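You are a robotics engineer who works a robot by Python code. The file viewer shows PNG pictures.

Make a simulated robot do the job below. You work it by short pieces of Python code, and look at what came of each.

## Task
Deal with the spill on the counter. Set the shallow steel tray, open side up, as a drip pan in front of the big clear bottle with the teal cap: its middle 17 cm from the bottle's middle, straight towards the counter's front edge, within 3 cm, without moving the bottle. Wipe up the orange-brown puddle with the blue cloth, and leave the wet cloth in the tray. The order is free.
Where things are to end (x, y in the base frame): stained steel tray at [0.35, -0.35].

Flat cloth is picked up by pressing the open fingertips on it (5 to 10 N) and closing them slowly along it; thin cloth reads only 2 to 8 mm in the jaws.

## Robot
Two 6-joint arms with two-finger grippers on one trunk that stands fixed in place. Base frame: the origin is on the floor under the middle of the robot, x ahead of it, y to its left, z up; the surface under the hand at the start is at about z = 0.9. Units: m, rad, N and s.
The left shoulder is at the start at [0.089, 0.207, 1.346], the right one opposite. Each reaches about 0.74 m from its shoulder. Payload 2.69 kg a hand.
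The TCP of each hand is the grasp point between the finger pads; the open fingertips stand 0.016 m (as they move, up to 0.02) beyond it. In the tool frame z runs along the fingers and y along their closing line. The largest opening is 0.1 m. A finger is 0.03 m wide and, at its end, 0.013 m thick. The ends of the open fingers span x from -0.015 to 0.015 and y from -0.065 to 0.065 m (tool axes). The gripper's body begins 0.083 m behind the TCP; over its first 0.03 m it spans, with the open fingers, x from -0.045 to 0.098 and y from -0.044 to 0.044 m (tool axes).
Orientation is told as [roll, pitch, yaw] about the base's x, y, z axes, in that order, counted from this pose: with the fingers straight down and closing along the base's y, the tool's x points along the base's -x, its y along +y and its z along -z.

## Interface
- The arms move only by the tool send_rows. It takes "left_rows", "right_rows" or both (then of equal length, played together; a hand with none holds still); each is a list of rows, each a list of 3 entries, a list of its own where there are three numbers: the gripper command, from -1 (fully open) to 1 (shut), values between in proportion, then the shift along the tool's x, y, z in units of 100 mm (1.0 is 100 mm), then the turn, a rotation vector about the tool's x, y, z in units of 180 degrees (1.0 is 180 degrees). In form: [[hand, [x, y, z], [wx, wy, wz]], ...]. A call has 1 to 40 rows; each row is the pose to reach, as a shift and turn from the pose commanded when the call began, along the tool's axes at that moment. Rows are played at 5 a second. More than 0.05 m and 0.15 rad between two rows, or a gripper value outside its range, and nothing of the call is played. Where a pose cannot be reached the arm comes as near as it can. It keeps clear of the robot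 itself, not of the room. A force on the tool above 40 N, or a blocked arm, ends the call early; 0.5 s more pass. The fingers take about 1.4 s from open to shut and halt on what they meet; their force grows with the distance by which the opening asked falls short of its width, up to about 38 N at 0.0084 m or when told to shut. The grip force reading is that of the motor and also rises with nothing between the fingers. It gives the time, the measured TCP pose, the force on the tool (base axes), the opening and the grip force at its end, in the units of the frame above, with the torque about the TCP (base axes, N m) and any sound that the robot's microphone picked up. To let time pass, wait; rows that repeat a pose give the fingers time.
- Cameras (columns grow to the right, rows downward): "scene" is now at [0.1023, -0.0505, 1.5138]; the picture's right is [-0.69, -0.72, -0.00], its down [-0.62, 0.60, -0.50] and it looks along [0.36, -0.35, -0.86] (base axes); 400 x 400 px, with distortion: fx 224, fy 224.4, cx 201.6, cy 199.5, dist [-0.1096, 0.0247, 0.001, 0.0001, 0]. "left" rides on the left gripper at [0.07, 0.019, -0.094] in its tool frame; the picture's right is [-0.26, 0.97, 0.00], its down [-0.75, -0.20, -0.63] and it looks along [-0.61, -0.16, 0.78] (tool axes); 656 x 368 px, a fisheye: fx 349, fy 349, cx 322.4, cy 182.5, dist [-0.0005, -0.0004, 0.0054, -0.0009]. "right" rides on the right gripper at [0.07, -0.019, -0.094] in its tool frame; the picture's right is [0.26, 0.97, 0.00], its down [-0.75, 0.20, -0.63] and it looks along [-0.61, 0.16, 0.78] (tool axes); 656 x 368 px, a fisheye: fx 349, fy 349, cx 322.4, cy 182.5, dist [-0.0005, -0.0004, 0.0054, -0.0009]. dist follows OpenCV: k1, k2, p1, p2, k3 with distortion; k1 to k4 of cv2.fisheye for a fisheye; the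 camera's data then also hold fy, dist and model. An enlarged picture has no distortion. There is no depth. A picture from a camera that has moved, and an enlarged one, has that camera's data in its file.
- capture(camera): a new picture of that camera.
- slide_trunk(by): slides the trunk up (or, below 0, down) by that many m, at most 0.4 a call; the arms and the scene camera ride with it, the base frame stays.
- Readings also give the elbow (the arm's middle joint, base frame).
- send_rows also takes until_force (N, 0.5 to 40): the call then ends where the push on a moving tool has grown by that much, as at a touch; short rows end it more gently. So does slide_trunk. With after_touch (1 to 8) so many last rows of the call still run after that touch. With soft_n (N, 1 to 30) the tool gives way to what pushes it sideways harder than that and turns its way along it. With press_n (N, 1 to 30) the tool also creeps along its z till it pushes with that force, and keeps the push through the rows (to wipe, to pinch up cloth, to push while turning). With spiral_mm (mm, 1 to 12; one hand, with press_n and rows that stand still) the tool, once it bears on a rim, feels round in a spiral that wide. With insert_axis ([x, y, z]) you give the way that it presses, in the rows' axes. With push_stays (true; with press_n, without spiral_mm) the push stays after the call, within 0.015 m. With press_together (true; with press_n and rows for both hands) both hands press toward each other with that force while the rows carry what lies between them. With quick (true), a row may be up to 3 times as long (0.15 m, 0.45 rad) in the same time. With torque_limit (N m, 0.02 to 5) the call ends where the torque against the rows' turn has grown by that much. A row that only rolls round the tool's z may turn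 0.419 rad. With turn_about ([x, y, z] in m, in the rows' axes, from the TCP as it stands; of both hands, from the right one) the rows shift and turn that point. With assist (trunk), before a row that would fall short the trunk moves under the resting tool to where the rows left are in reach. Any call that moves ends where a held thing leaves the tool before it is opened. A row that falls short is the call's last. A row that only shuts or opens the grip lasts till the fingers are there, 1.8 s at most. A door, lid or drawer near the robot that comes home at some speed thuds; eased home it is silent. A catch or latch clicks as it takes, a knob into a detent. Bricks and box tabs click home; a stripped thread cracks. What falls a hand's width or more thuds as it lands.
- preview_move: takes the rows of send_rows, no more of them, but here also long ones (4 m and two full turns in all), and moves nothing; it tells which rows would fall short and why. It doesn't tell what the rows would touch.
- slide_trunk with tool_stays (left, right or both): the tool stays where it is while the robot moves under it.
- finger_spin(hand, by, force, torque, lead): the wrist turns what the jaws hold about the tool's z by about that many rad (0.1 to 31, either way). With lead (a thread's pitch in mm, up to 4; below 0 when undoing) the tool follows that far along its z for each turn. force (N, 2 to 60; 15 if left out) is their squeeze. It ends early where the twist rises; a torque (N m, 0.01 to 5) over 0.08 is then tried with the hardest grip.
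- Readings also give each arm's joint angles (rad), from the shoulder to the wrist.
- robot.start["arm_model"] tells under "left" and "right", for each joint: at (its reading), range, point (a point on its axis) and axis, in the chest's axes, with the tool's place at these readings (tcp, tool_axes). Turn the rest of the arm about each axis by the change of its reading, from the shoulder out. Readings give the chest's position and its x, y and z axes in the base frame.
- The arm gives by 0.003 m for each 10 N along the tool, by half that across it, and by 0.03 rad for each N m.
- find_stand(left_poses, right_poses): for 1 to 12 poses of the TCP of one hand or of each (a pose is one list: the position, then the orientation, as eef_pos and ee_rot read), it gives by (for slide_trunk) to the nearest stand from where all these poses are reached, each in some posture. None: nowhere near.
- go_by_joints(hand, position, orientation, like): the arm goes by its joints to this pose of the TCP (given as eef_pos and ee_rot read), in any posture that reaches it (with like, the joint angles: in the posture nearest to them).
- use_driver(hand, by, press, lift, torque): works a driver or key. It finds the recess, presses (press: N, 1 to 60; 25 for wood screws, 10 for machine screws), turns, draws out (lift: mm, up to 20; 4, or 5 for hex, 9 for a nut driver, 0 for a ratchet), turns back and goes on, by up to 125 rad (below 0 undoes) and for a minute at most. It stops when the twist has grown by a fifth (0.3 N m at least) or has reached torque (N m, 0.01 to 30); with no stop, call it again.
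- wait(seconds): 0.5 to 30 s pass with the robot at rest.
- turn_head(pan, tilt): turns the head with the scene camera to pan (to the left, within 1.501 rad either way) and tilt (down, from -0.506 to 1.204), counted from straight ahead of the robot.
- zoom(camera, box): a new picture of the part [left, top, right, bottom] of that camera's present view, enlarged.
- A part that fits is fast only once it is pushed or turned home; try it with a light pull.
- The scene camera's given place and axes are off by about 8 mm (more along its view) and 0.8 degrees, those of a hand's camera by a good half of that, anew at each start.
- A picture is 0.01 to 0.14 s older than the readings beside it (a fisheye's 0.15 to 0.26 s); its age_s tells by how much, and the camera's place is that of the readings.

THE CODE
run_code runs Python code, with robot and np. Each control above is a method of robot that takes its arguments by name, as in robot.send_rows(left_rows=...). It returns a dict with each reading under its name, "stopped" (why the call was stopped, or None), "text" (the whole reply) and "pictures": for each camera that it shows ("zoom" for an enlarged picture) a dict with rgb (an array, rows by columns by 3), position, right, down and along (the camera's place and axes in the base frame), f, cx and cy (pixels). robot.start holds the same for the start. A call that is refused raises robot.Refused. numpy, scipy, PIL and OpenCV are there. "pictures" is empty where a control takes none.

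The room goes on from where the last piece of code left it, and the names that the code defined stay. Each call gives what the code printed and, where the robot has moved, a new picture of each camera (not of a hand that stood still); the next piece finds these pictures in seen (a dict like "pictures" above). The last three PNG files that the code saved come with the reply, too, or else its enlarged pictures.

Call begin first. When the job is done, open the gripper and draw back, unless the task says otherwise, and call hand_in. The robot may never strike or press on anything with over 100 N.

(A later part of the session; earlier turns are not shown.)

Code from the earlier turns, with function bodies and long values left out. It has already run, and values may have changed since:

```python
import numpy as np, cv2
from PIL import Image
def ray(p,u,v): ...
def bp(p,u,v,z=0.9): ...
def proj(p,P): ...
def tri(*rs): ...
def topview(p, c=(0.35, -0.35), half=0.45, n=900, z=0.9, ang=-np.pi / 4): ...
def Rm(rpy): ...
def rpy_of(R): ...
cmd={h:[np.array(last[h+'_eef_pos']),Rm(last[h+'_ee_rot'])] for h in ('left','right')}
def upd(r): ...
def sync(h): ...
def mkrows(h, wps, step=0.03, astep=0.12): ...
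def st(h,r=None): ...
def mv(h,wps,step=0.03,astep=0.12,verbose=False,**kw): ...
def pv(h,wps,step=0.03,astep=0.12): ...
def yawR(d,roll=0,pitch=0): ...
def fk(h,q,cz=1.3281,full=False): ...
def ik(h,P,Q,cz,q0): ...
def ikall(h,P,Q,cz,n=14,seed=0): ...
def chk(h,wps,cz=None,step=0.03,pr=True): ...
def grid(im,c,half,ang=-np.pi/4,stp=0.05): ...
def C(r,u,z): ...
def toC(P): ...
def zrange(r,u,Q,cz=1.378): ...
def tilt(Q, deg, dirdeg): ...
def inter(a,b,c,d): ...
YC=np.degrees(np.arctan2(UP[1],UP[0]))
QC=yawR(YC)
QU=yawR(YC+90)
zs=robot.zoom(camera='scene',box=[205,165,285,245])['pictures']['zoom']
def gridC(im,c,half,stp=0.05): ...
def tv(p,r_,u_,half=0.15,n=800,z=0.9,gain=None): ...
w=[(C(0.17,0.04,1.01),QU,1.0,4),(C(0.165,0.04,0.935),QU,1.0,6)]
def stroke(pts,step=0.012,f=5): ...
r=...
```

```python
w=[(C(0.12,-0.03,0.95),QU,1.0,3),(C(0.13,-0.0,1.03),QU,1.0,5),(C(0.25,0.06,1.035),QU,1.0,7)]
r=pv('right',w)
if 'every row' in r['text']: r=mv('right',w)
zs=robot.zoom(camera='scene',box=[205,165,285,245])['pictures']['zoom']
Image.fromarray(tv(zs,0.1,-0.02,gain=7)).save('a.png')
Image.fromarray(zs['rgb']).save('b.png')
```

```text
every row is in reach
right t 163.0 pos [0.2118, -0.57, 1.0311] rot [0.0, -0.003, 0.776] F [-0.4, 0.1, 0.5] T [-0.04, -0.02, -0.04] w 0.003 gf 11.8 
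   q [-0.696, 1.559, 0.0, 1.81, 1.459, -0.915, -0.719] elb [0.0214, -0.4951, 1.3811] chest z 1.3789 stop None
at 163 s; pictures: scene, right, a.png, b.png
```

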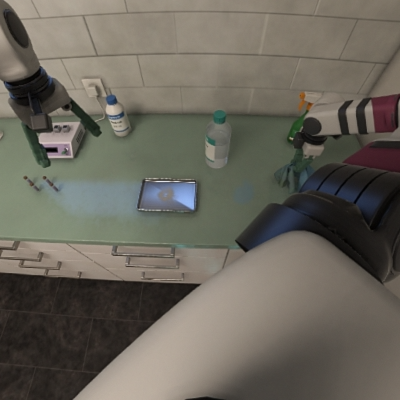

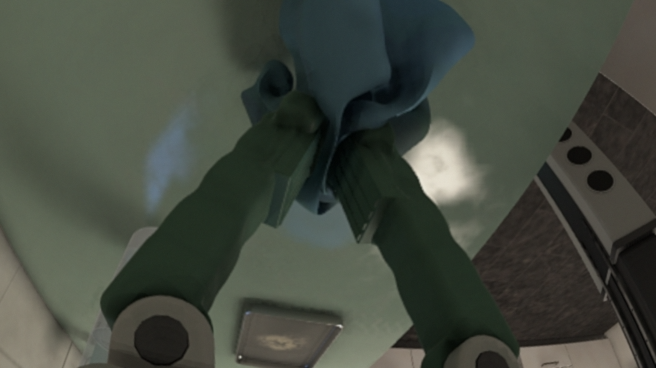

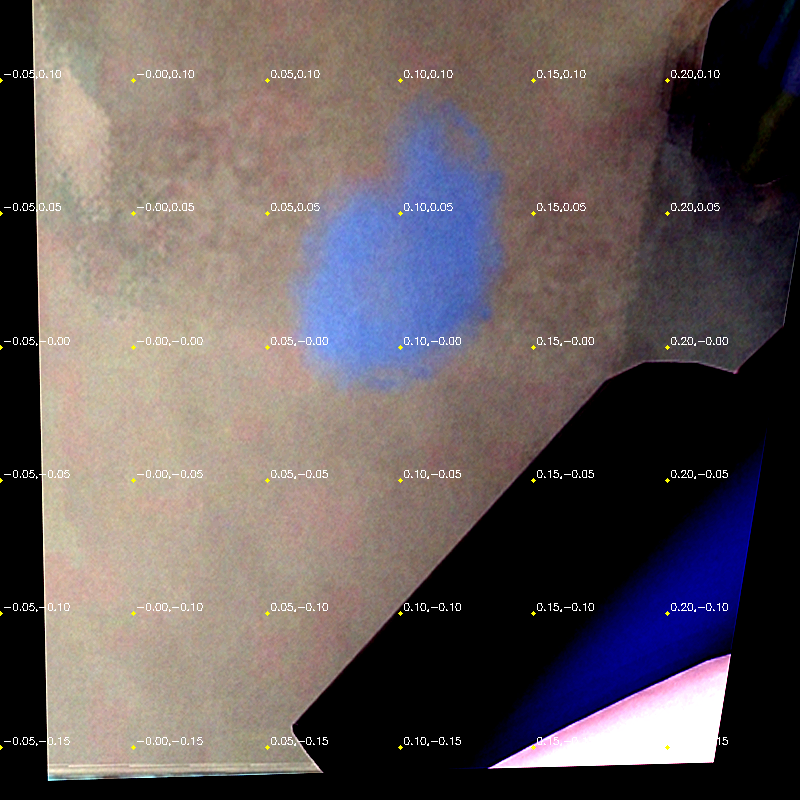

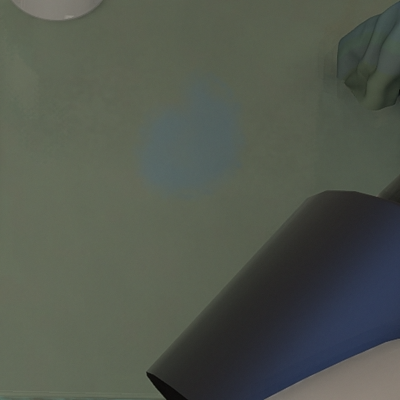

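```python
sync('left')
for P,yaw in [([0.50,-0.03,1.25],-110),([0.45,0.0,1.22],-110),([0.45,0.0,1.1],-110),([0.48,0.03,1.05],-110)]:
    w=[(P,yawR(yaw),None)]
    print(P,yaw,chk('left',w,pr=False)); r=pv('left',w)
```

```text
[0.5, -0.03, 1.25] -110 0.271821326003011
left hand would fall short: row 3, 4, 5, 6, 7, 8, 9, 10, 11, 12, 13, 14, 15, 16, 17 (row 3: joint 4, 5 at its end (1 is at the shoulder); short by 0.005 m and 0.105 rad; no clear posture reaches the last pose from here; it does with the tool turned by [-0.471, -0.227, 0.0] rad about the base axes; with assist the robot looks for a place from which the rows are in reach)
[0.45, 0.0, 1.22] -110 0.2545583437481423
left hand would fall short: row 2, 3, 4, 5, 6, 7, 8, 9, 10, 11, 12, 13, 14, 15, 16, 17 (row 2: joint 4, 5 at its end (1 is at the shoulder); short by 0.009 m and 0.122 rad; no clear posture reaches the last pose from here; with assist the robot looks for a place from which the rows are in reach)
[0.45, 0.0, 1.1] -110 0.3104904082327508
left hand would fall short: row 2, 3, 4, 5, 6, 7, 8, 9, 10, 11, 12, 13, 14, 15, 16, 17 (row 2: joint 4, 5 at its end (1 is at the shoulder); short by 0.012 m and 0.105 rad; no clear posture reaches the last pose from here; it does with the tool turned by [-0.471, -0.227, 0.0] rad about the base axes; with assist the robot looks for a place from which the rows are in reach)
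[0.48, 0.03, 1.05] -110 0.33068339231935523
left hand would fall short: row 2, 3, 4, 5, 6, 7, 8, 9, 10, 11, 12, 13, 14, 15, 16, 17 (row 2: joint 4, 5 at its end (1 is at the shoulder); short by 0.015 m and 0.105 rad; no clear posture reaches the last pose from here; it does with the tool turned by [-0.244, 0.087, 0.0] rad about the base axes; with assist the robot looks for a place from which the rows are in reach)
at 171 s; pictures: scene
```

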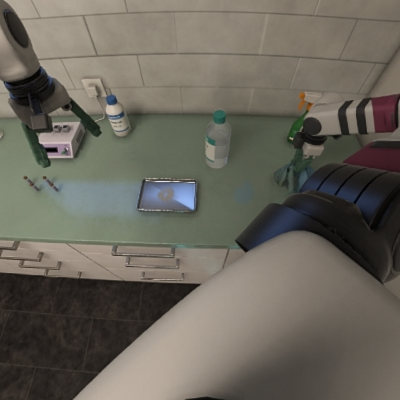

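```python
w=[(None,yawR(90),None),(None,yawR(170),None),(None,yawR(245),None)]
r=pv('left',w,astep=0.14)
if 'every row' in r['text']: r=mv('left',w,astep=0.14)
```

```text
left hand would fall short: row 24, 25, 26, 27, 28, 29, 30, 31, 32 (row 24: joint 4, 5, 6 at its end (1 is at the shoulder); short by 0.002 m and 2.635 rad; another posture of the arm reaches the last pose; with assist the robot looks for a place from which the rows are in reach)
at 173 s; pictures: scene
```

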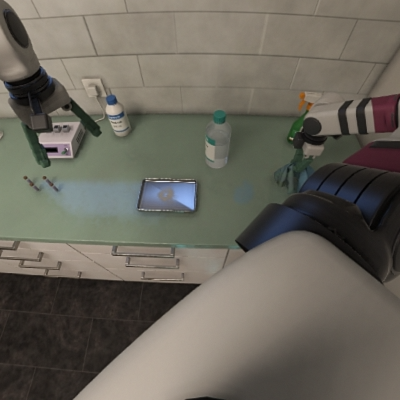

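```python
for yaw in (125,250):
    w=[(None,yawR(yaw),None)]
    r=pv('left',w,astep=0.14)
    if 'every row' in r['text']: r=mv('left',w,astep=0.14)
    else: break
```

```text
every row is in reach
left t 176.6 pos [0.5216, -0.0687, 1.2517] rot [0.0, 0.0, 2.185] F [-0.1, 0.2, -0.2] T [-0.01, 0.0, -0.03] w 0.1002 gf 0.0 
   q [1.552, -0.106, 0.0, 0.578, -2.847, 1.991, -0.41] elb [0.3518, 0.0901, 1.3849] chest z 1.3789 stop None
every row is in reach
left t 180.6 pos [0.5226, -0.0676, 1.2532] rot [0.0, -0.001, -1.917] F [-0.1, 0.7, 0.3] T [-0.02, -0.03, 0.03] w 0.1002 gf 0.1 
   q [1.559, -0.103, 0.0, 0.562, -2.845, 1.984, 1.768] elb [0.3559, 0.0924, 1.3849] chest z 1.3789 stop None
at 181 s; pictures: scene, left
```

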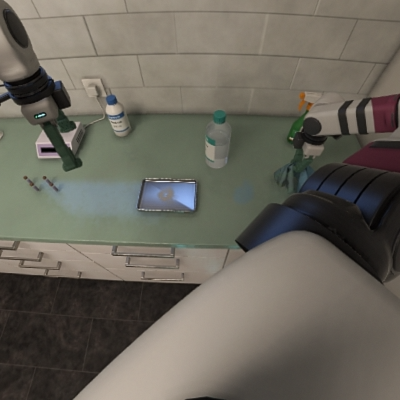

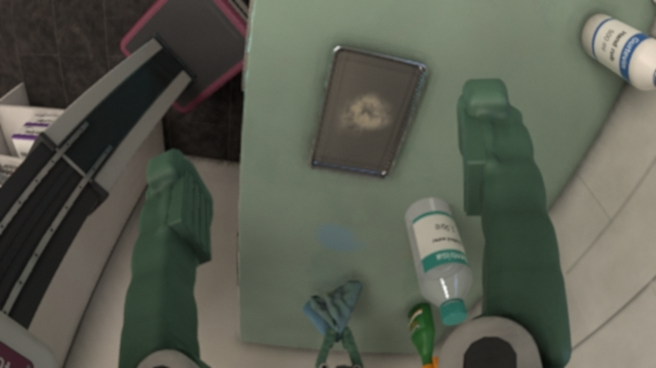

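```python
zl=robot.zoom(camera='left',box=[235,190,415,368])['pictures']['zoom']
Image.fromarray(zl['rgb']).save('a.png')
Image.fromarray(tv(zl,0.12,-0.02,half=0.17,gain=6)).save('b.png')
p=robot.capture(camera='left')['pictures']['left']
print([toC(bp(p,u,v,0.915)) for u,v in [(334,43),(429,66),(386,179),(309,166)]])
```

```text
[array([-0.2748, -0.0562]), array([-0.2724,  0.073 ]), array([-0.0765,  0.0699]), array([-0.0788, -0.0549])]
at 185 s; pictures: a.png, b.png
```

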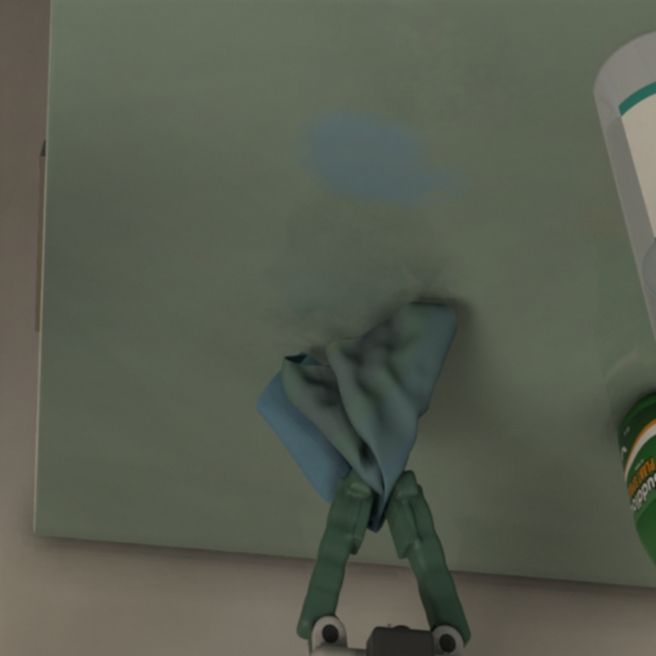

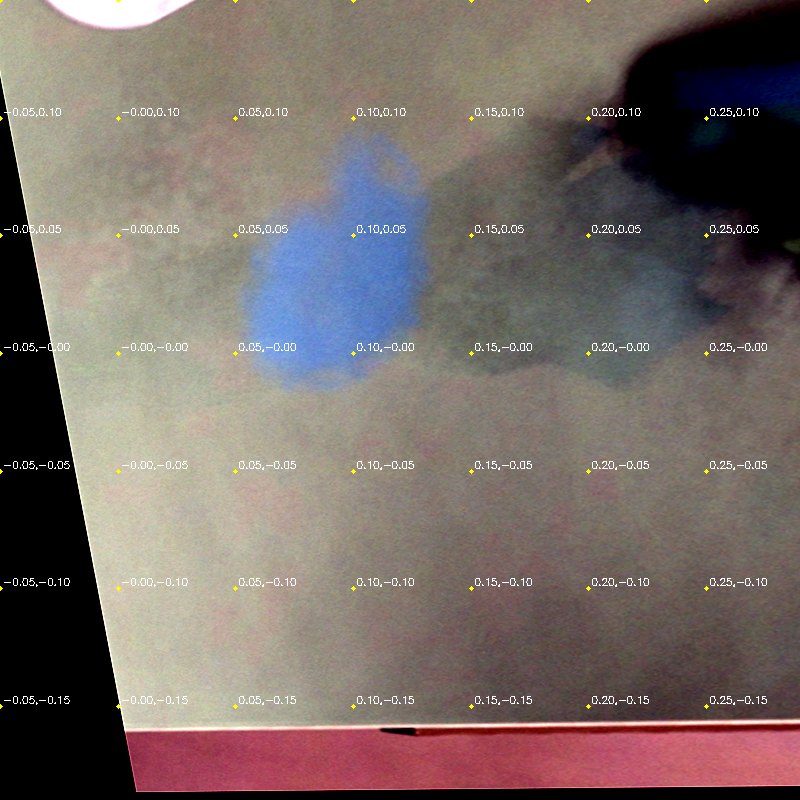

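```python
w=[(C(0.15,0.02,1.06),tilt(QU,10,-20),1.0),(C(0.0,0.0,1.065),tilt(QU,24,-10),1.0),(C(-0.17,0.008,1.065),tilt(QU,20,10),1.0)]
chk('right',w); r=pv('right',w)
```

```text
1 [ 0.221 -0.545  1.041] [-0.84  1.7   0.    1.95  1.4  -0.72 -0.52] 0.0 elb [ 0.04 -0.5   1.42]
2 [ 0.232 -0.521  1.047] [-1.    1.87  0.    2.05  1.23 -0.5  -0.24] 0.0011 elb [ 0.07 -0.49  1.45]
3 [ 0.243 -0.496  1.054] [-0.97  1.82  0.    2.15  1.03 -0.57 -0.04] 0.0036 elb [ 0.06 -0.49  1.44]
4 [ 0.254 -0.471  1.06 ] [-0.93  1.79  0.    2.24  0.87 -0.65  0.1 ] 0.0025 elb [ 0.05 -0.49  1.44]
5 [ 0.269 -0.451  1.061] [-1.11  1.99  0.    2.22  0.52 -0.44  0.55] 0.0 elb [ 0.1  -0.48  1.47]
6 [ 0.285 -0.432  1.062] [-1.15  2.09  0.    2.22  0.29 -0.4   0.85] 0.0036 elb [ 0.12 -0.48  1.47]
7 [ 0.3   -0.412  1.062] [-1.15  2.17  0.    2.23  0.15 -0.4   1.06] 0.0097 elb [ 0.14 -0.47  1.48]
8 [ 0.316 -0.392  1.063] [-1.15  2.28  0.    2.23  0.01 -0.4   1.29] 0.015 elb [ 0.17 -0.45  1.49]
9 [ 0.331 -0.372  1.064] [-1.15  2.41  0.    2.22 -0.12 -0.42  1.53] 0.019 elb [ 0.2  -0.44  1.5 ]
10 [ 0.347 -0.352  1.065] [-1.15  2.55  0.    2.2  -0.24 -0.45  1.78] 0.0213 elb [ 0.23 -0.41  1.5 ]
11 [ 0.368 -0.333  1.065] [-1.15  2.57  0.    2.15 -0.43 -0.41  1.98] 0.0274 elb [ 0.23 -0.41  1.5 ]
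12 [ 0.389 -0.314  1.065] [-1.11  2.57  0.    2.14 -0.47 -0.38  2.04] 0.0462 elb [ 0.23 -0.4   1.51]
13 [ 0.41  -0.295  1.065] [-1.06  2.57  0.    2.15 -0.47 -0.34  2.05] 0.0664 elb [ 0.23 -0.4   1.52]
14 [ 0.432 -0.276  1.065] [-1.    2.57  0.    2.16 -0.45 -0.31  2.05] 0.0874 elb [ 0.22 -0.4   1.52]
15 [ 0.453 -0.258  1.065] [-0.96  2.57  0.    2.18 -0.43 -0.28  2.05] 0.1091 elb [ 0.22 -0.4   1.53]
16 [ 0.474 -0.239  1.065] [-0.91  2.57  0.    2.19 -0.4  -0.26  2.05] 0.1313 elb [ 0.22 -0.39  1.54]
right hand would fall short: row 3 (row 3: the arm can't take that pose from this posture; short by 0.014 m and 0.035 rad; another posture of the arm reaches the last pose; with assist the robot looks for a place from which the rows are in reach)
at 189 s; pictures: scene
```

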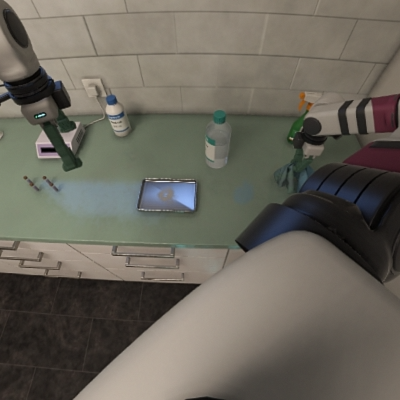

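```python
w=[(C(0.17,0.04,1.035),QU,1.0),(C(0.09,0.015,1.05),tilt(QU,2,10),1.0),(C(0.0,0.005,1.06),tilt(QU,18,20),1.0),(C(-0.08,0.008,1.065),tilt(QU,24,15),1.0),(C(-0.17,0.008,1.065),tilt(QU,20,15),1.0)]
chk('right',w); r=pv('right',w)
```

```text
1 [ 0.225 -0.546  1.035] [-0.67  1.55  0.    1.9   1.38 -0.96 -0.6 ] 0.0 elb [ 0.02 -0.5   1.38]
2 [ 0.239 -0.523  1.035] [-0.58  1.47  0.    1.97  1.3  -1.08 -0.51] 0.0 elb [ 0.02 -0.5   1.36]
3 [ 0.254 -0.5    1.035] [-0.49  1.38  0.    2.04  1.22 -1.22 -0.44] 0.0 elb [ 0.02 -0.49  1.33]
4 [ 0.267 -0.475  1.04 ] [-0.42  1.31  0.    2.11  1.17 -1.33 -0.37] 0.0 elb [ 0.02 -0.49  1.31]
5 [ 0.28  -0.45   1.045] [-0.34  1.23  0.    2.17  1.11 -1.45 -0.31] 0.0 elb [ 0.03 -0.48  1.28]
6 [ 0.293 -0.426  1.05 ] [-0.26  1.12  0.    2.23  1.06 -1.6  -0.27] 0.0 elb [ 0.04 -0.47  1.25]
7 [ 0.308 -0.408  1.052] [-0.23  1.06  0.    2.26  1.02 -1.6  -0.25] 0.0 elb [ 0.04 -0.46  1.24]
8 [ 0.322 -0.391  1.055] [-0.21  0.99  0.    2.29  0.97 -1.6  -0.24] 0.0 elb [ 0.05 -0.45  1.22]
9 [ 0.336 -0.373  1.058] [-0.18  0.91  0.    2.31  0.91 -1.62 -0.24] 0.0 elb [ 0.05 -0.44  1.2 ]
10 [ 0.351 -0.356  1.06 ] [-0.14  0.82  0.    2.33  0.84 -1.63 -0.25] 0.0 elb [ 0.06 -0.42  1.18]
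11 [ 0.37  -0.338  1.062] [-0.06  0.67  0.    2.32  0.74 -1.74 -0.31] 0.0 elb [ 0.08 -0.39  1.15]
12 [ 0.39  -0.32   1.063] [ 0.02  0.53  0.    2.29  0.62 -1.81 -0.37] 0.0 elb [ 0.1  -0.36  1.13]
13 [ 0.41  -0.302  1.065] [ 0.08  0.4   0.    2.25  0.5  -1.85 -0.44] 0.0 elb [ 0.12 -0.32  1.12]
14 [ 0.431 -0.281  1.065] [ 0.19  0.28  0.    2.17  0.38 -1.92 -0.51] 0.0 elb [ 0.15 -0.29  1.11]
15 [ 0.453 -0.26   1.065] [ 0.28  0.17  0.    2.07  0.27 -1.95 -0.56] 0.0 elb [ 0.18 -0.26  1.11]
16 [ 0.474 -0.239  1.065] [ 0.37  0.09  0.    1.95  0.18 -1.96 -0.59] 0.0 elb [ 0.2  -0.23  1.12]
every row is in reach
at 190 s; pictures: scene
```

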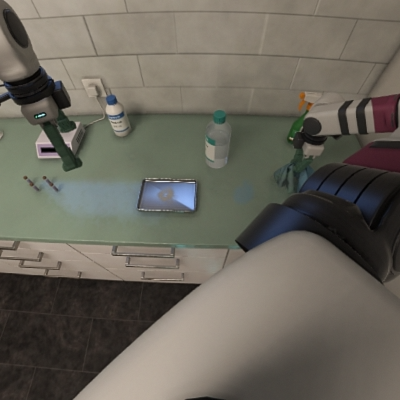

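```python
w=[(C(0.17,0.04,1.035),QU,1.0),(C(0.09,0.015,1.05),tilt(QU,2,10),1.0),(C(0.0,0.005,1.065),tilt(QU,18,20),1.0)]
r=mv('right',w,step=0.02,astep=0.07)
zl=robot.zoom(camera='left',box=[260,100,460,300])['pictures']['zoom']
```

```text
right t 193.2 pos [0.353, -0.3555, 1.0615] rot [-0.129, -0.288, 0.792] F [-0.2, 0.4, 0.1] T [0.01, 0.03, -0.02] w 0.003 gf 11.1 
   q [-0.145, 0.838, 0.0, 2.335, 0.855, -1.623, -0.243] elb [0.0575, -0.4268, 1.1853] chest z 1.3801 stop None
at 194 s; pictures: scene, right, 195_zoom.png
```

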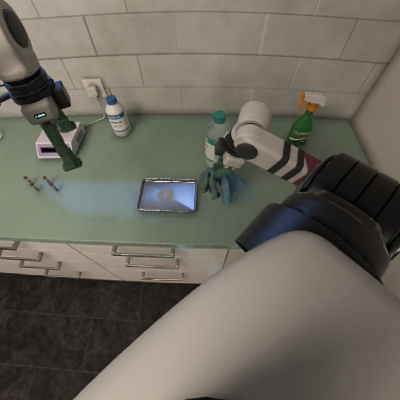

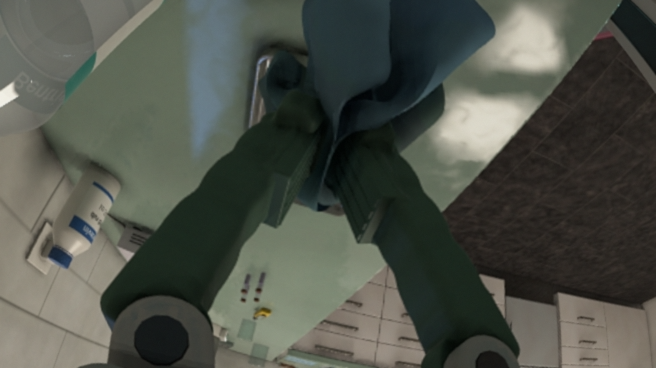

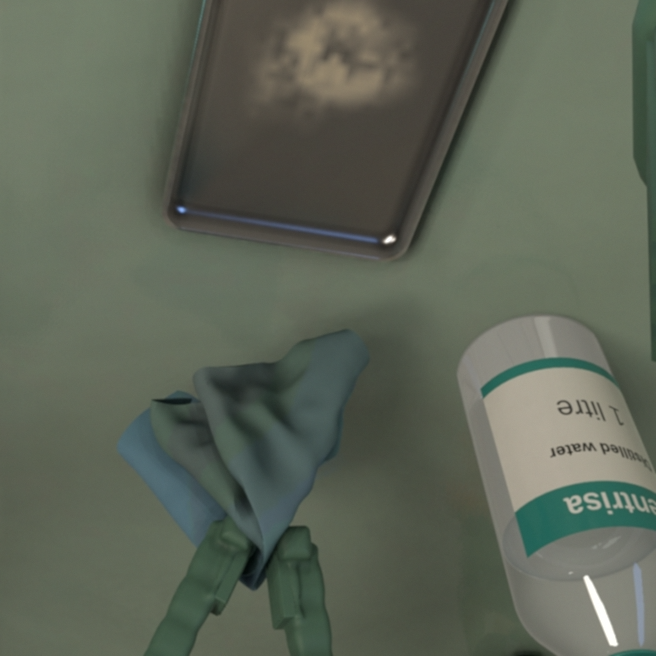

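```python
zs=robot.zoom(camera='scene',box=[170,135,260,225])['pictures']['zoom']
Image.fromarray(cv2.resize(zs['rgb'],None,fx=2,fy=2,interpolation=cv2.INTER_CUBIC)).save('a.png')
for nm,uv in dict(left=(118,445),corner=(152,402),mid=(197,370),low=(350,330),right=(367,360)).items():
    print(nm,[(z,toC(bp(zl,*uv,z)).round(3)) for z in (0.93,0.96,0.99)])
```

```text
left [(0.93, array([ 0.081, -0.053])), (0.96, array([ 0.046, -0.056])), (0.99, array([ 0.012, -0.059]))]
corner [(0.93, array([ 0.041, -0.039])), (0.96, array([ 0.009, -0.043])), (0.99, array([-0.023, -0.047]))]
mid [(0.93, array([ 0.01 , -0.018])), (0.96, array([-0.019, -0.024])), (0.99, array([-0.048, -0.029]))]
low [(0.93, array([-0.035,  0.057])), (0.96, array([-0.061,  0.046])), (0.99, array([-0.087,  0.035]))]
right [(0.93, array([-0.015,  0.073])), (0.96, array([-0.042,  0.061])), (0.99, array([-0.07 ,  0.049]))]
at 197 s; pictures: a.png
```

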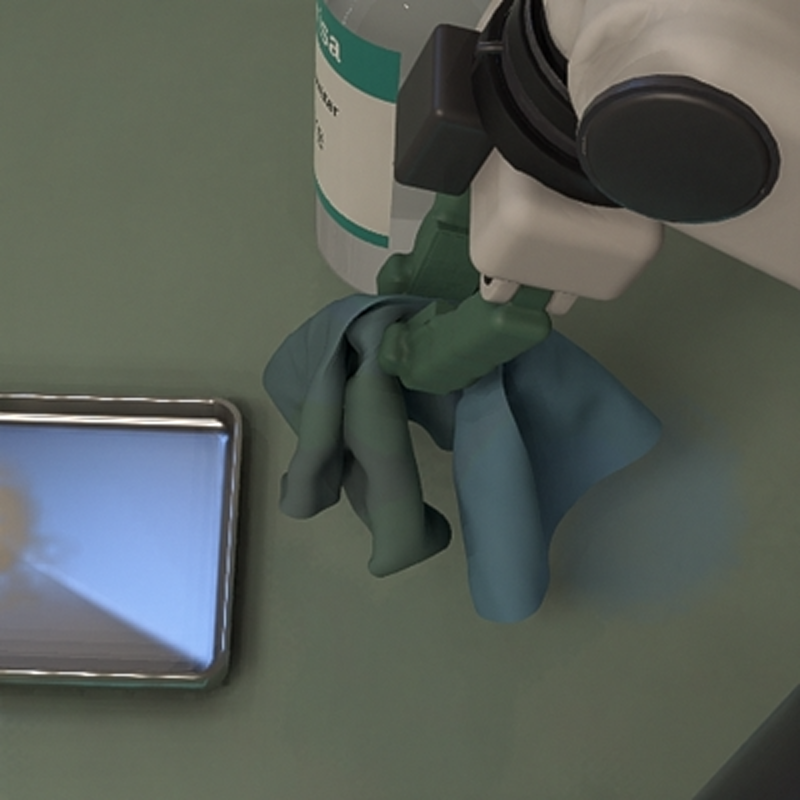

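```python
def t2(a,b):
    P,e=tri(ray(zl,*a),ray(zs,b[0]/2,b[1]/2)); return toC(P).round(3),round(P[2],3),round(e[0],4)
print('blue front',t2((120,445),(505,620)))
print('green front',t2((153,403),(378,572)))
print('mid',t2((197,372),(290,515)))
print('back',t2((358,338),(266,378)))
print('right',[(z,toC(bp(zs,660/2,430/2,z)).round(3)) for z in (0.96,0.99,1.02)])
```

```text
blue front (array([ 0.032, -0.056]), np.float64(0.972), 0.0005)
green front (array([-0.012, -0.045]), np.float64(0.981), 0.0002)
mid (array([-0.043, -0.027]), np.float64(0.987), 0.0012)
back (array([-0.054,  0.053]), np.float64(0.958), 0.0005)
right [(0.96, array([0.094, 0.032])), (0.99, array([0.087, 0.012])), (1.02, array([ 0.081, -0.009]))]
at 197 s; pictures: none, as the robot has not moved
```

```python
w=[(C(-0.08,0.01,1.065),tilt(QU,24,15),1.0),(C(-0.19,0.012,1.06),tilt(QU,18,20),1.0),(C(-0.19,0.012,1.01),tilt(QU,12,25),1.0)]
print(chk('right',w,pr=False)); r=pv('right',w,step=0.018,astep=0.06)
if 'every row' in r['text']: r=mv('right',w,step=0.018,astep=0.06)
def looks():
    global zl,zs
    zl=robot.zoom(camera='left',box=[265,20,465,220])['pictures']['zoom']
    zs=robot.zoom(camera='scene',box=[120,145,220,245])['pictures']['zoom']
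    Image.fromarray(zl['rgb']).save('a.png')
    Image.fromarray(cv2.resize(zs['rgb'],None,fx=2,fy=2,interpolation=cv2.INTER_CUBIC)).save('b.png')
looks()
```

```text
5.505423100675903e-10
every row is in reach
right t 204.0 pos [0.4926, -0.2287, 1.007] rot [-0.074, -0.198, 0.782] F [-0.2, 0.1, 0.0] T [-0.02, 0.0, 0.02] w 0.003 gf 11.8 
   q [0.445, 0.068, 0.0, 1.611, 0.159, -1.831, -0.609] elb [0.2216, -0.2172, 1.1281] chest z 1.3801 stop None
at 205 s; pictures: scene, right, a.png, b.png
```

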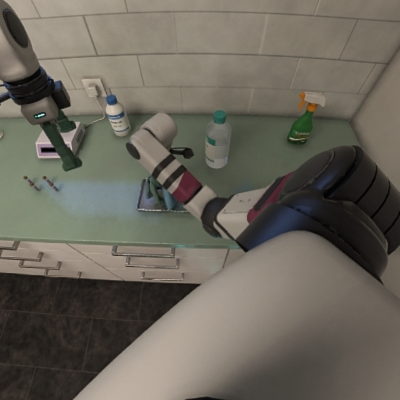

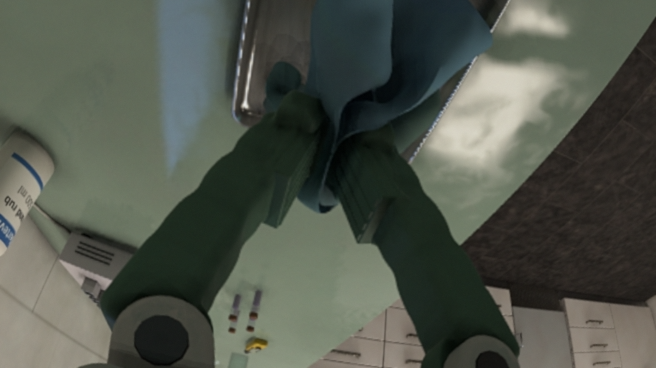

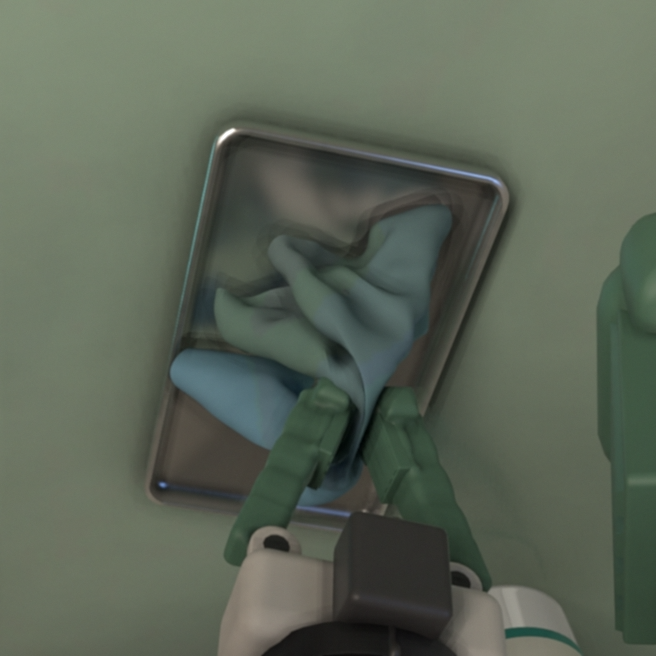

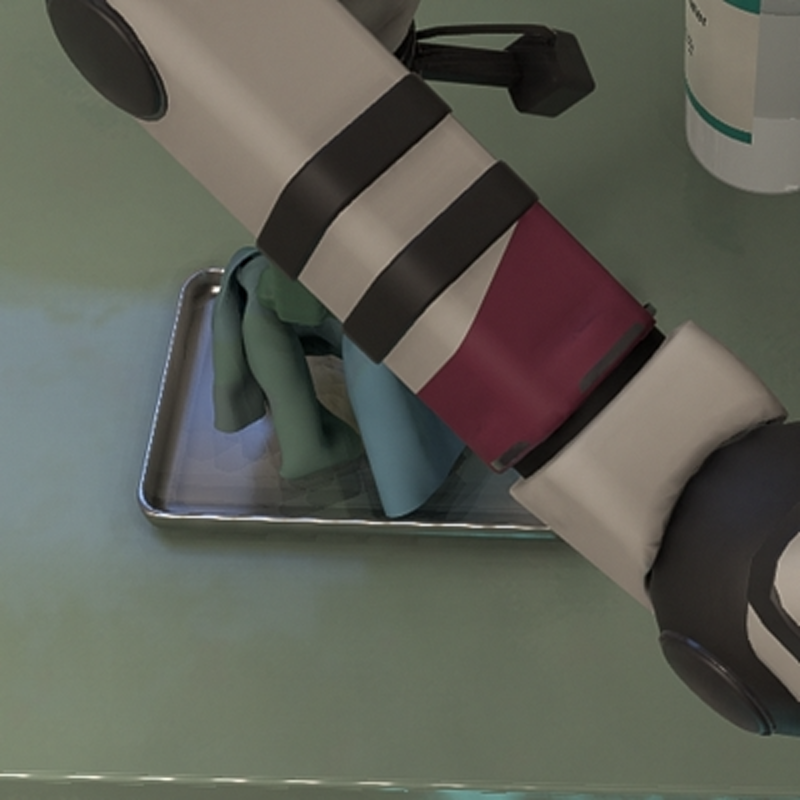

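```python
w=[(C(-0.19,0.023,1.008),tilt(QU,12,25),1.0,3),(C(-0.188,0.022,0.985),tilt(QU,8,25),1.0,5),(C(-0.186,0.012,0.968),tilt(QU,5,25),1.0,5)]
r=mv('right',w)
looks()
```

```text
right t 208.4 pos [0.4883, -0.2318, 0.9642] rot [-0.029, -0.088, 0.775] F [0.2, 0.2, 0.7] T [0.01, 0.01, -0.03] w 0.003 gf 10.7 
   q [0.478, 0.045, 0.0, 1.382, 0.103, -1.751, -0.632] elb [0.2311, -0.2102, 1.1349] chest z 1.3801 stop None
at 209 s; pictures: scene, right, a.png, b.png
```

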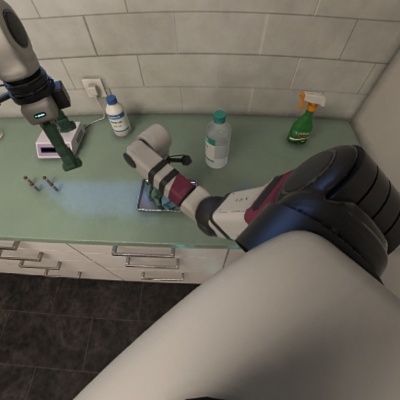

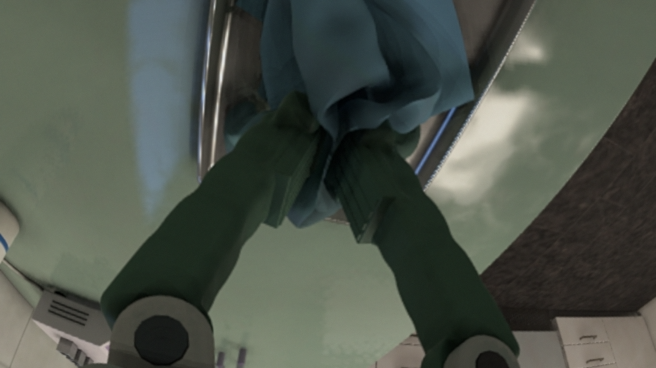

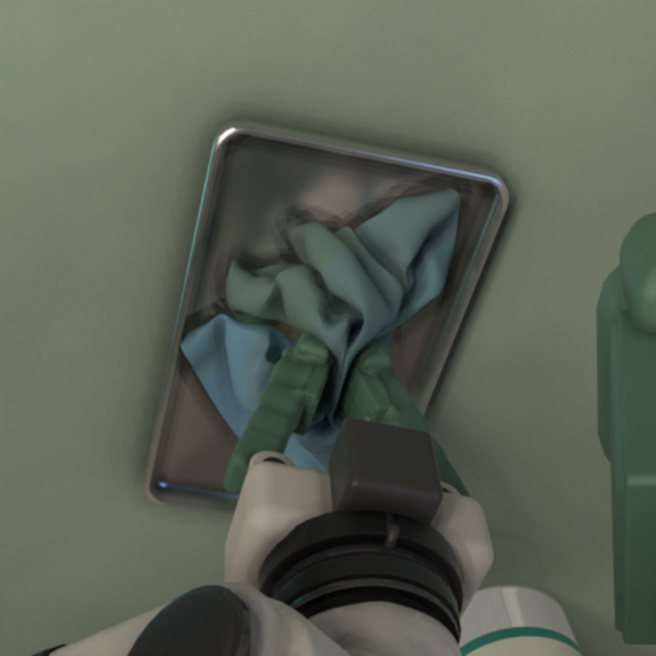

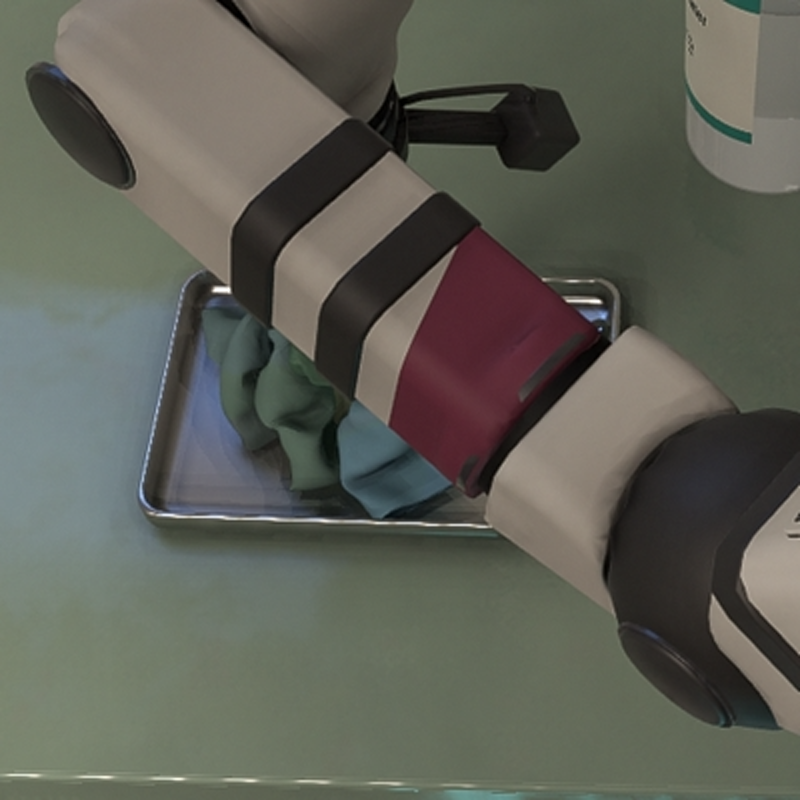

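```python
r=mv('right',[(C(-0.187,0.012,0.942),tilt(QU,3,25),1.0,6)])
r=mv('right',[(None,None,0.3,5),(None,None,0.3,3),(C(-0.187,0.012,1.02),tilt(QU,12,20),0.3,10)])
looks()
```

```text
right t 214.0 pos [0.4913, -0.2298, 0.9386] rot [-0.016, -0.049, 0.775] F [0.1, -0.6, 0.0] T [0.04, 0.03, -0.01] w 0.003 gf 12.1 
   q [0.506, 0.035, 0.0, 1.225, 0.082, -1.658, -0.635] elb [0.2385, -0.2089, 1.1416] chest z 1.3801 stop None
right t 218.4 pos [0.4901, -0.2283, 1.0177] rot [-0.084, -0.195, 0.781] F [-0.5, -0.2, -0.5] T [-0.01, -0.01, -0.02] w 0.0348 gf 0.0 
   q [0.443, 0.061, 0.0, 1.653, 0.141, -1.869, -0.607] elb [0.2228, -0.2195, 1.1306] chest z 1.3801 stop None
at 218 s; pictures: scene, right, a.png, b.png
```

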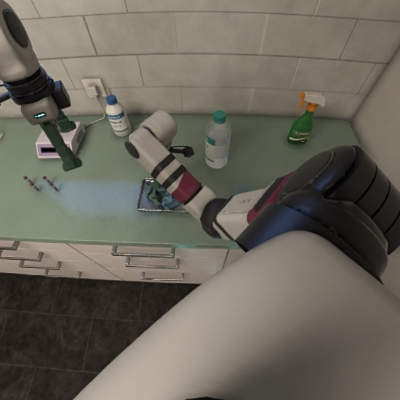

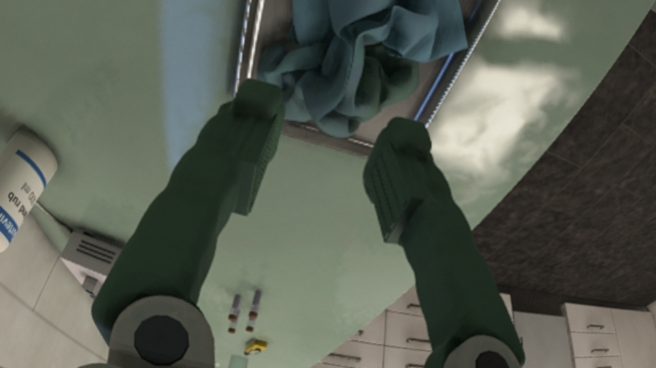

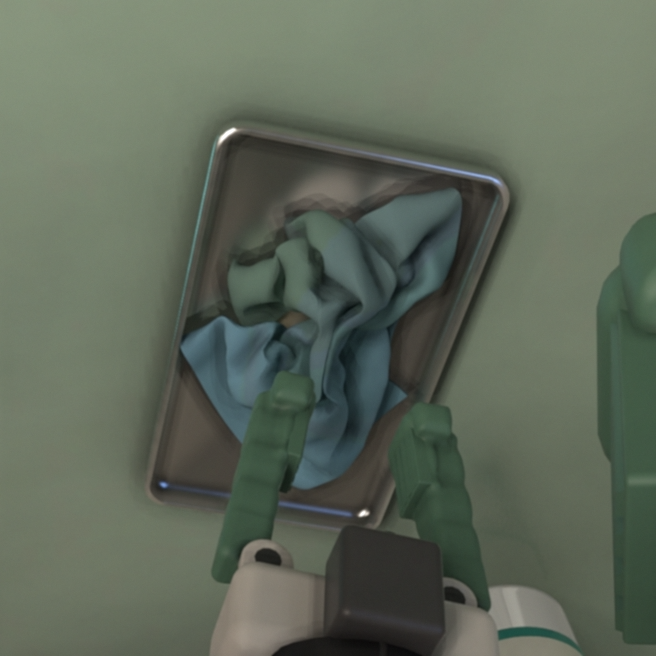

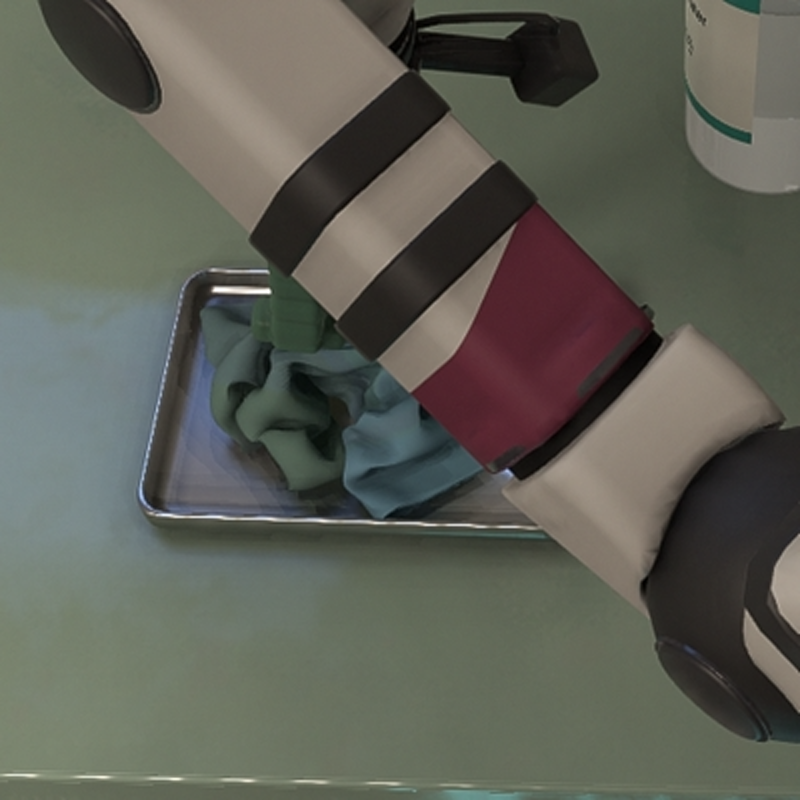

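```python
w=[(C(-0.08,0.0,1.02),tilt(yawR(YC+40),16,0),0.0),(C(0.0,-0.02,1.01),tilt(yawR(YC-20),14,-30),-1.0),(C(0.035,-0.03,1.0),tilt(yawR(YC-85),8,-40),-1.0)]
print(chk('right',w,pr=False)); r=pv('right',w)
if 'every row' in r['text']: r=mv('right',w)
p=robot.capture(camera='right')['pictures']['right']
Image.fromarray(tv(p,0.13,-0.02,half=0.17,gain=6)).save('a.png')
```

```text
1.231625948237812e-08
every row is in reach
right t 224.3 pos [0.3022, -0.3555, 0.9982] rot [0.136, -0.002, -2.281] F [-0.3, -0.9, 0.0] T [-0.01, 0.01, 0.03] w 0.0997 gf 0.1 
   q [-0.14, 0.37, 0.0, 2.225, 0.302, -1.96, 2.442] elb [0.0544, -0.3177, 1.109] chest z 1.3801 stop None
at 224 s; pictures: scene, right, a.png
```

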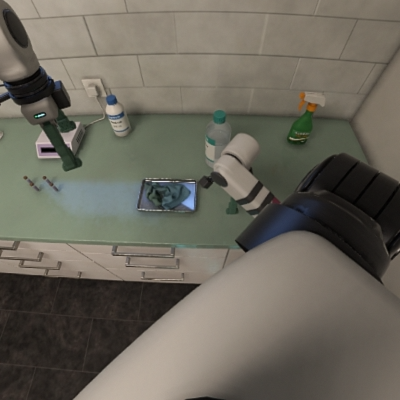

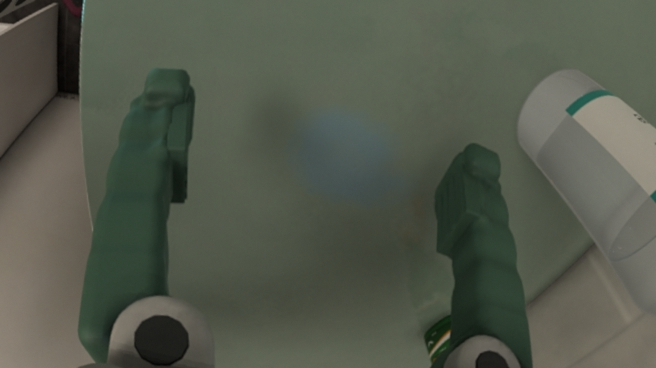

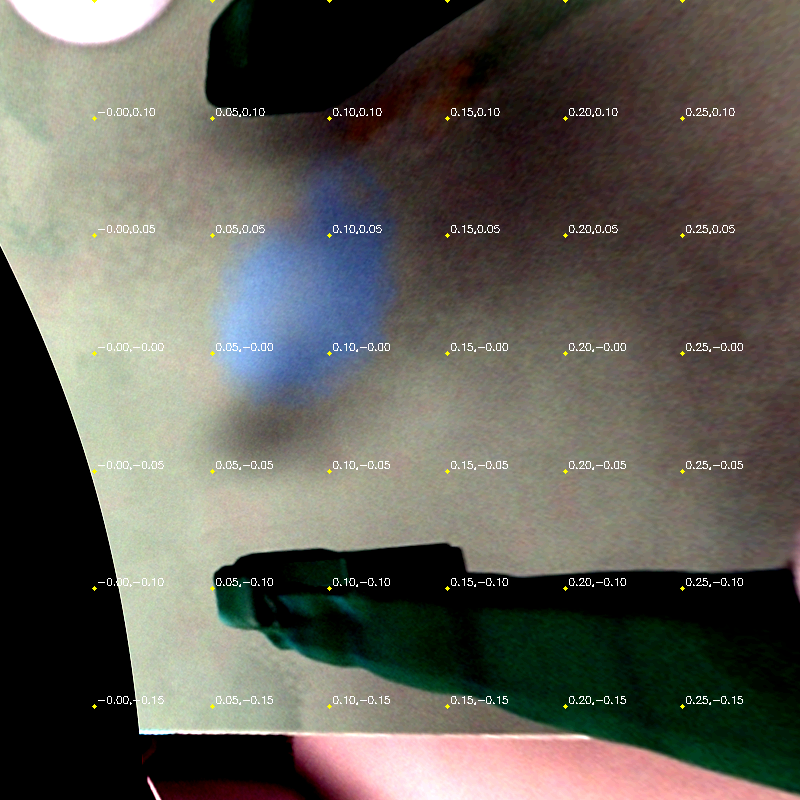

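```python
w=[(C(0.12,-0.01,1.0),yawR(YC-10),-1.0),(C(0.19,0.01,0.99),QU,-1.0)]
print(chk('right',w,pr=False)); r=pv('right',w)
if 'every row' in r['text']: r=mv('right',w)
p=robot.capture(camera='right')['pictures']['right']; V1=p
Image.fromarray(tv(p,0.13,0.0,half=0.17,gain=6)).save('a.png')
w=[(C(0.12,-0.03,0.95),QU,-1.0)]
r=mv('right',w)
p=robot.capture(camera='right')['pictures']['right']; V2=p
Image.fromarray(tv(p,0.1,0.0,half=0.15,gain=6)).save('b.png')
Image.fromarray(V1['rgb']).save('c.png')
```

```text
1.213624372857498e-08
every row is in reach
right t 230.1 pos [0.2201, -0.4934, 0.9867] rot [-0.002, -0.004, 0.779] F [0.6, 0.0, -0.8] T [-0.03, -0.03, 0.01] w 0.0997 gf 0.0 
   q [-0.543, 1.166, 0.0, 2.014, 1.033, -1.248, -0.517] elb [-0.0124, -0.4701, 1.2798] chest z 1.3801 stop None
right t 231.4 pos [0.2407, -0.4139, 0.9489] rot [0.001, -0.003, 0.777] F [0.3, -0.9, -0.3] T [0.0, -0.01, 0.03] w 0.0997 gf 0.0 
   q [-0.363, 0.681, 0.0, 2.073, 0.653, -1.618, -0.572] elb [-0.0041, -0.3869, 1.1637] chest z 1.3801 stop None
at 231 s; pictures: scene, right, a.png, b.png, c.png
```

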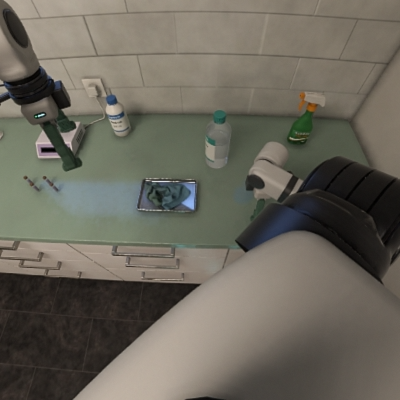

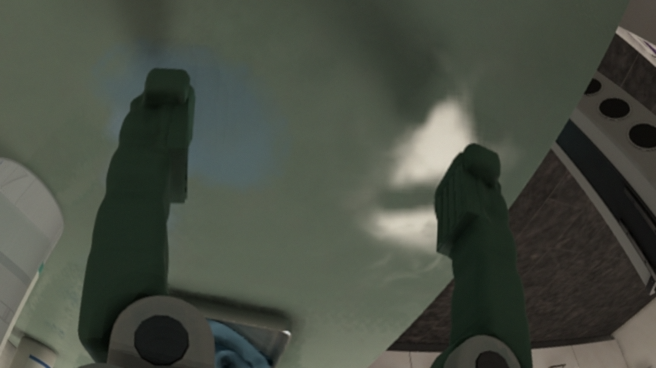

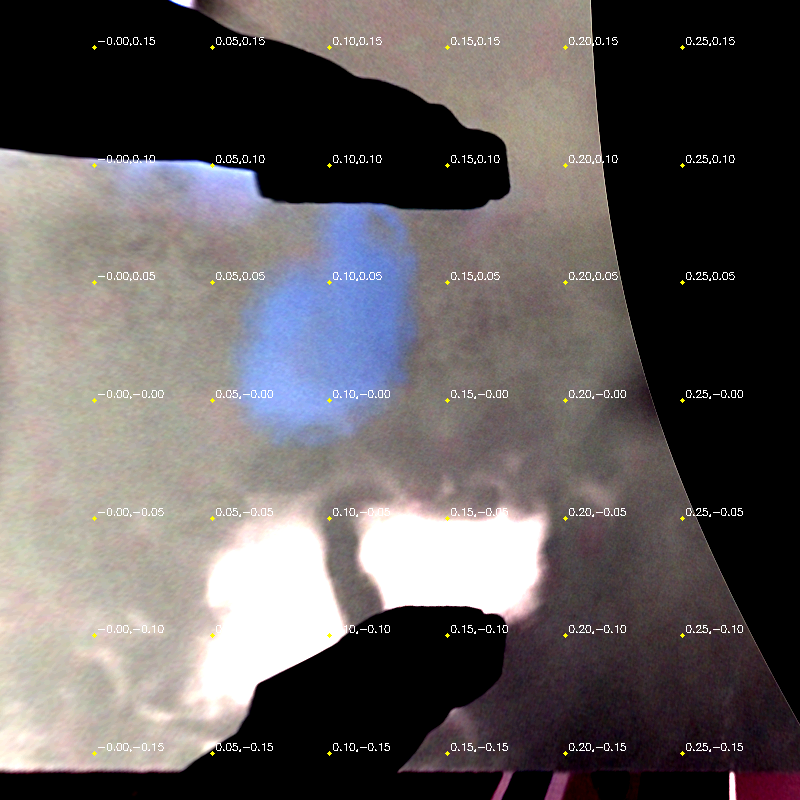

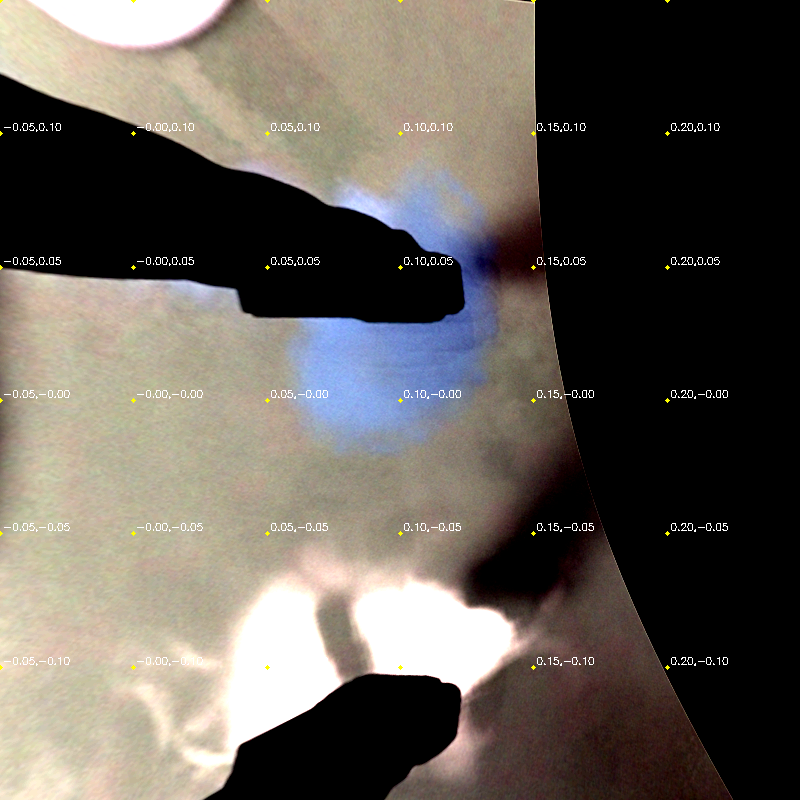

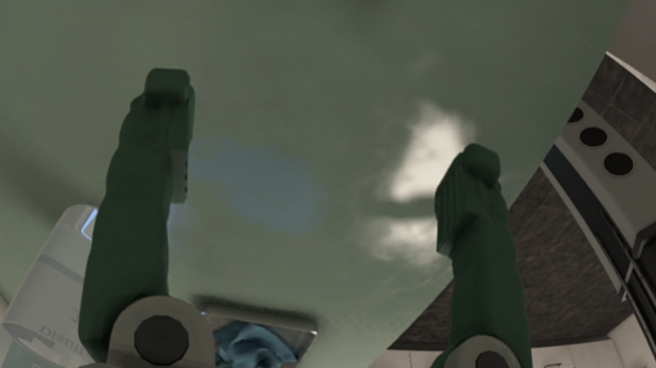

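```python
w=[(C(0.08,-0.01,0.975),yawR(YC+55),-0.4),(C(-0.02,0.0,0.972),QC,0.5),(C(-0.075,0.0,0.96),QC,0.6)]
print(chk('right',w,pr=False)); r=pv('right',w)
if 'every row' in r['text']: r=mv('right',w)
p=robot.capture(camera='right')['pictures']['right']
Image.fromarray(tv(p,-0.12,0.0,half=0.12,z=0.915)).save('a.png')
```

```text
9.051727939931779e-10
every row is in reach
right t 235.2 pos [0.3996, -0.2994, 0.956] rot [-0.001, 0.002, -0.797] F [0.2, 0.1, 0.2] T [0.01, -0.05, 0.0] w 0.0205 gf 0.0 
   q [0.227, 0.178, 0.0, 1.695, 0.195, -1.911, 0.89] elb [0.1629, -0.2597, 1.1113] chest z 1.3786 stop None
at 235 s; pictures: scene, right, a.png
```

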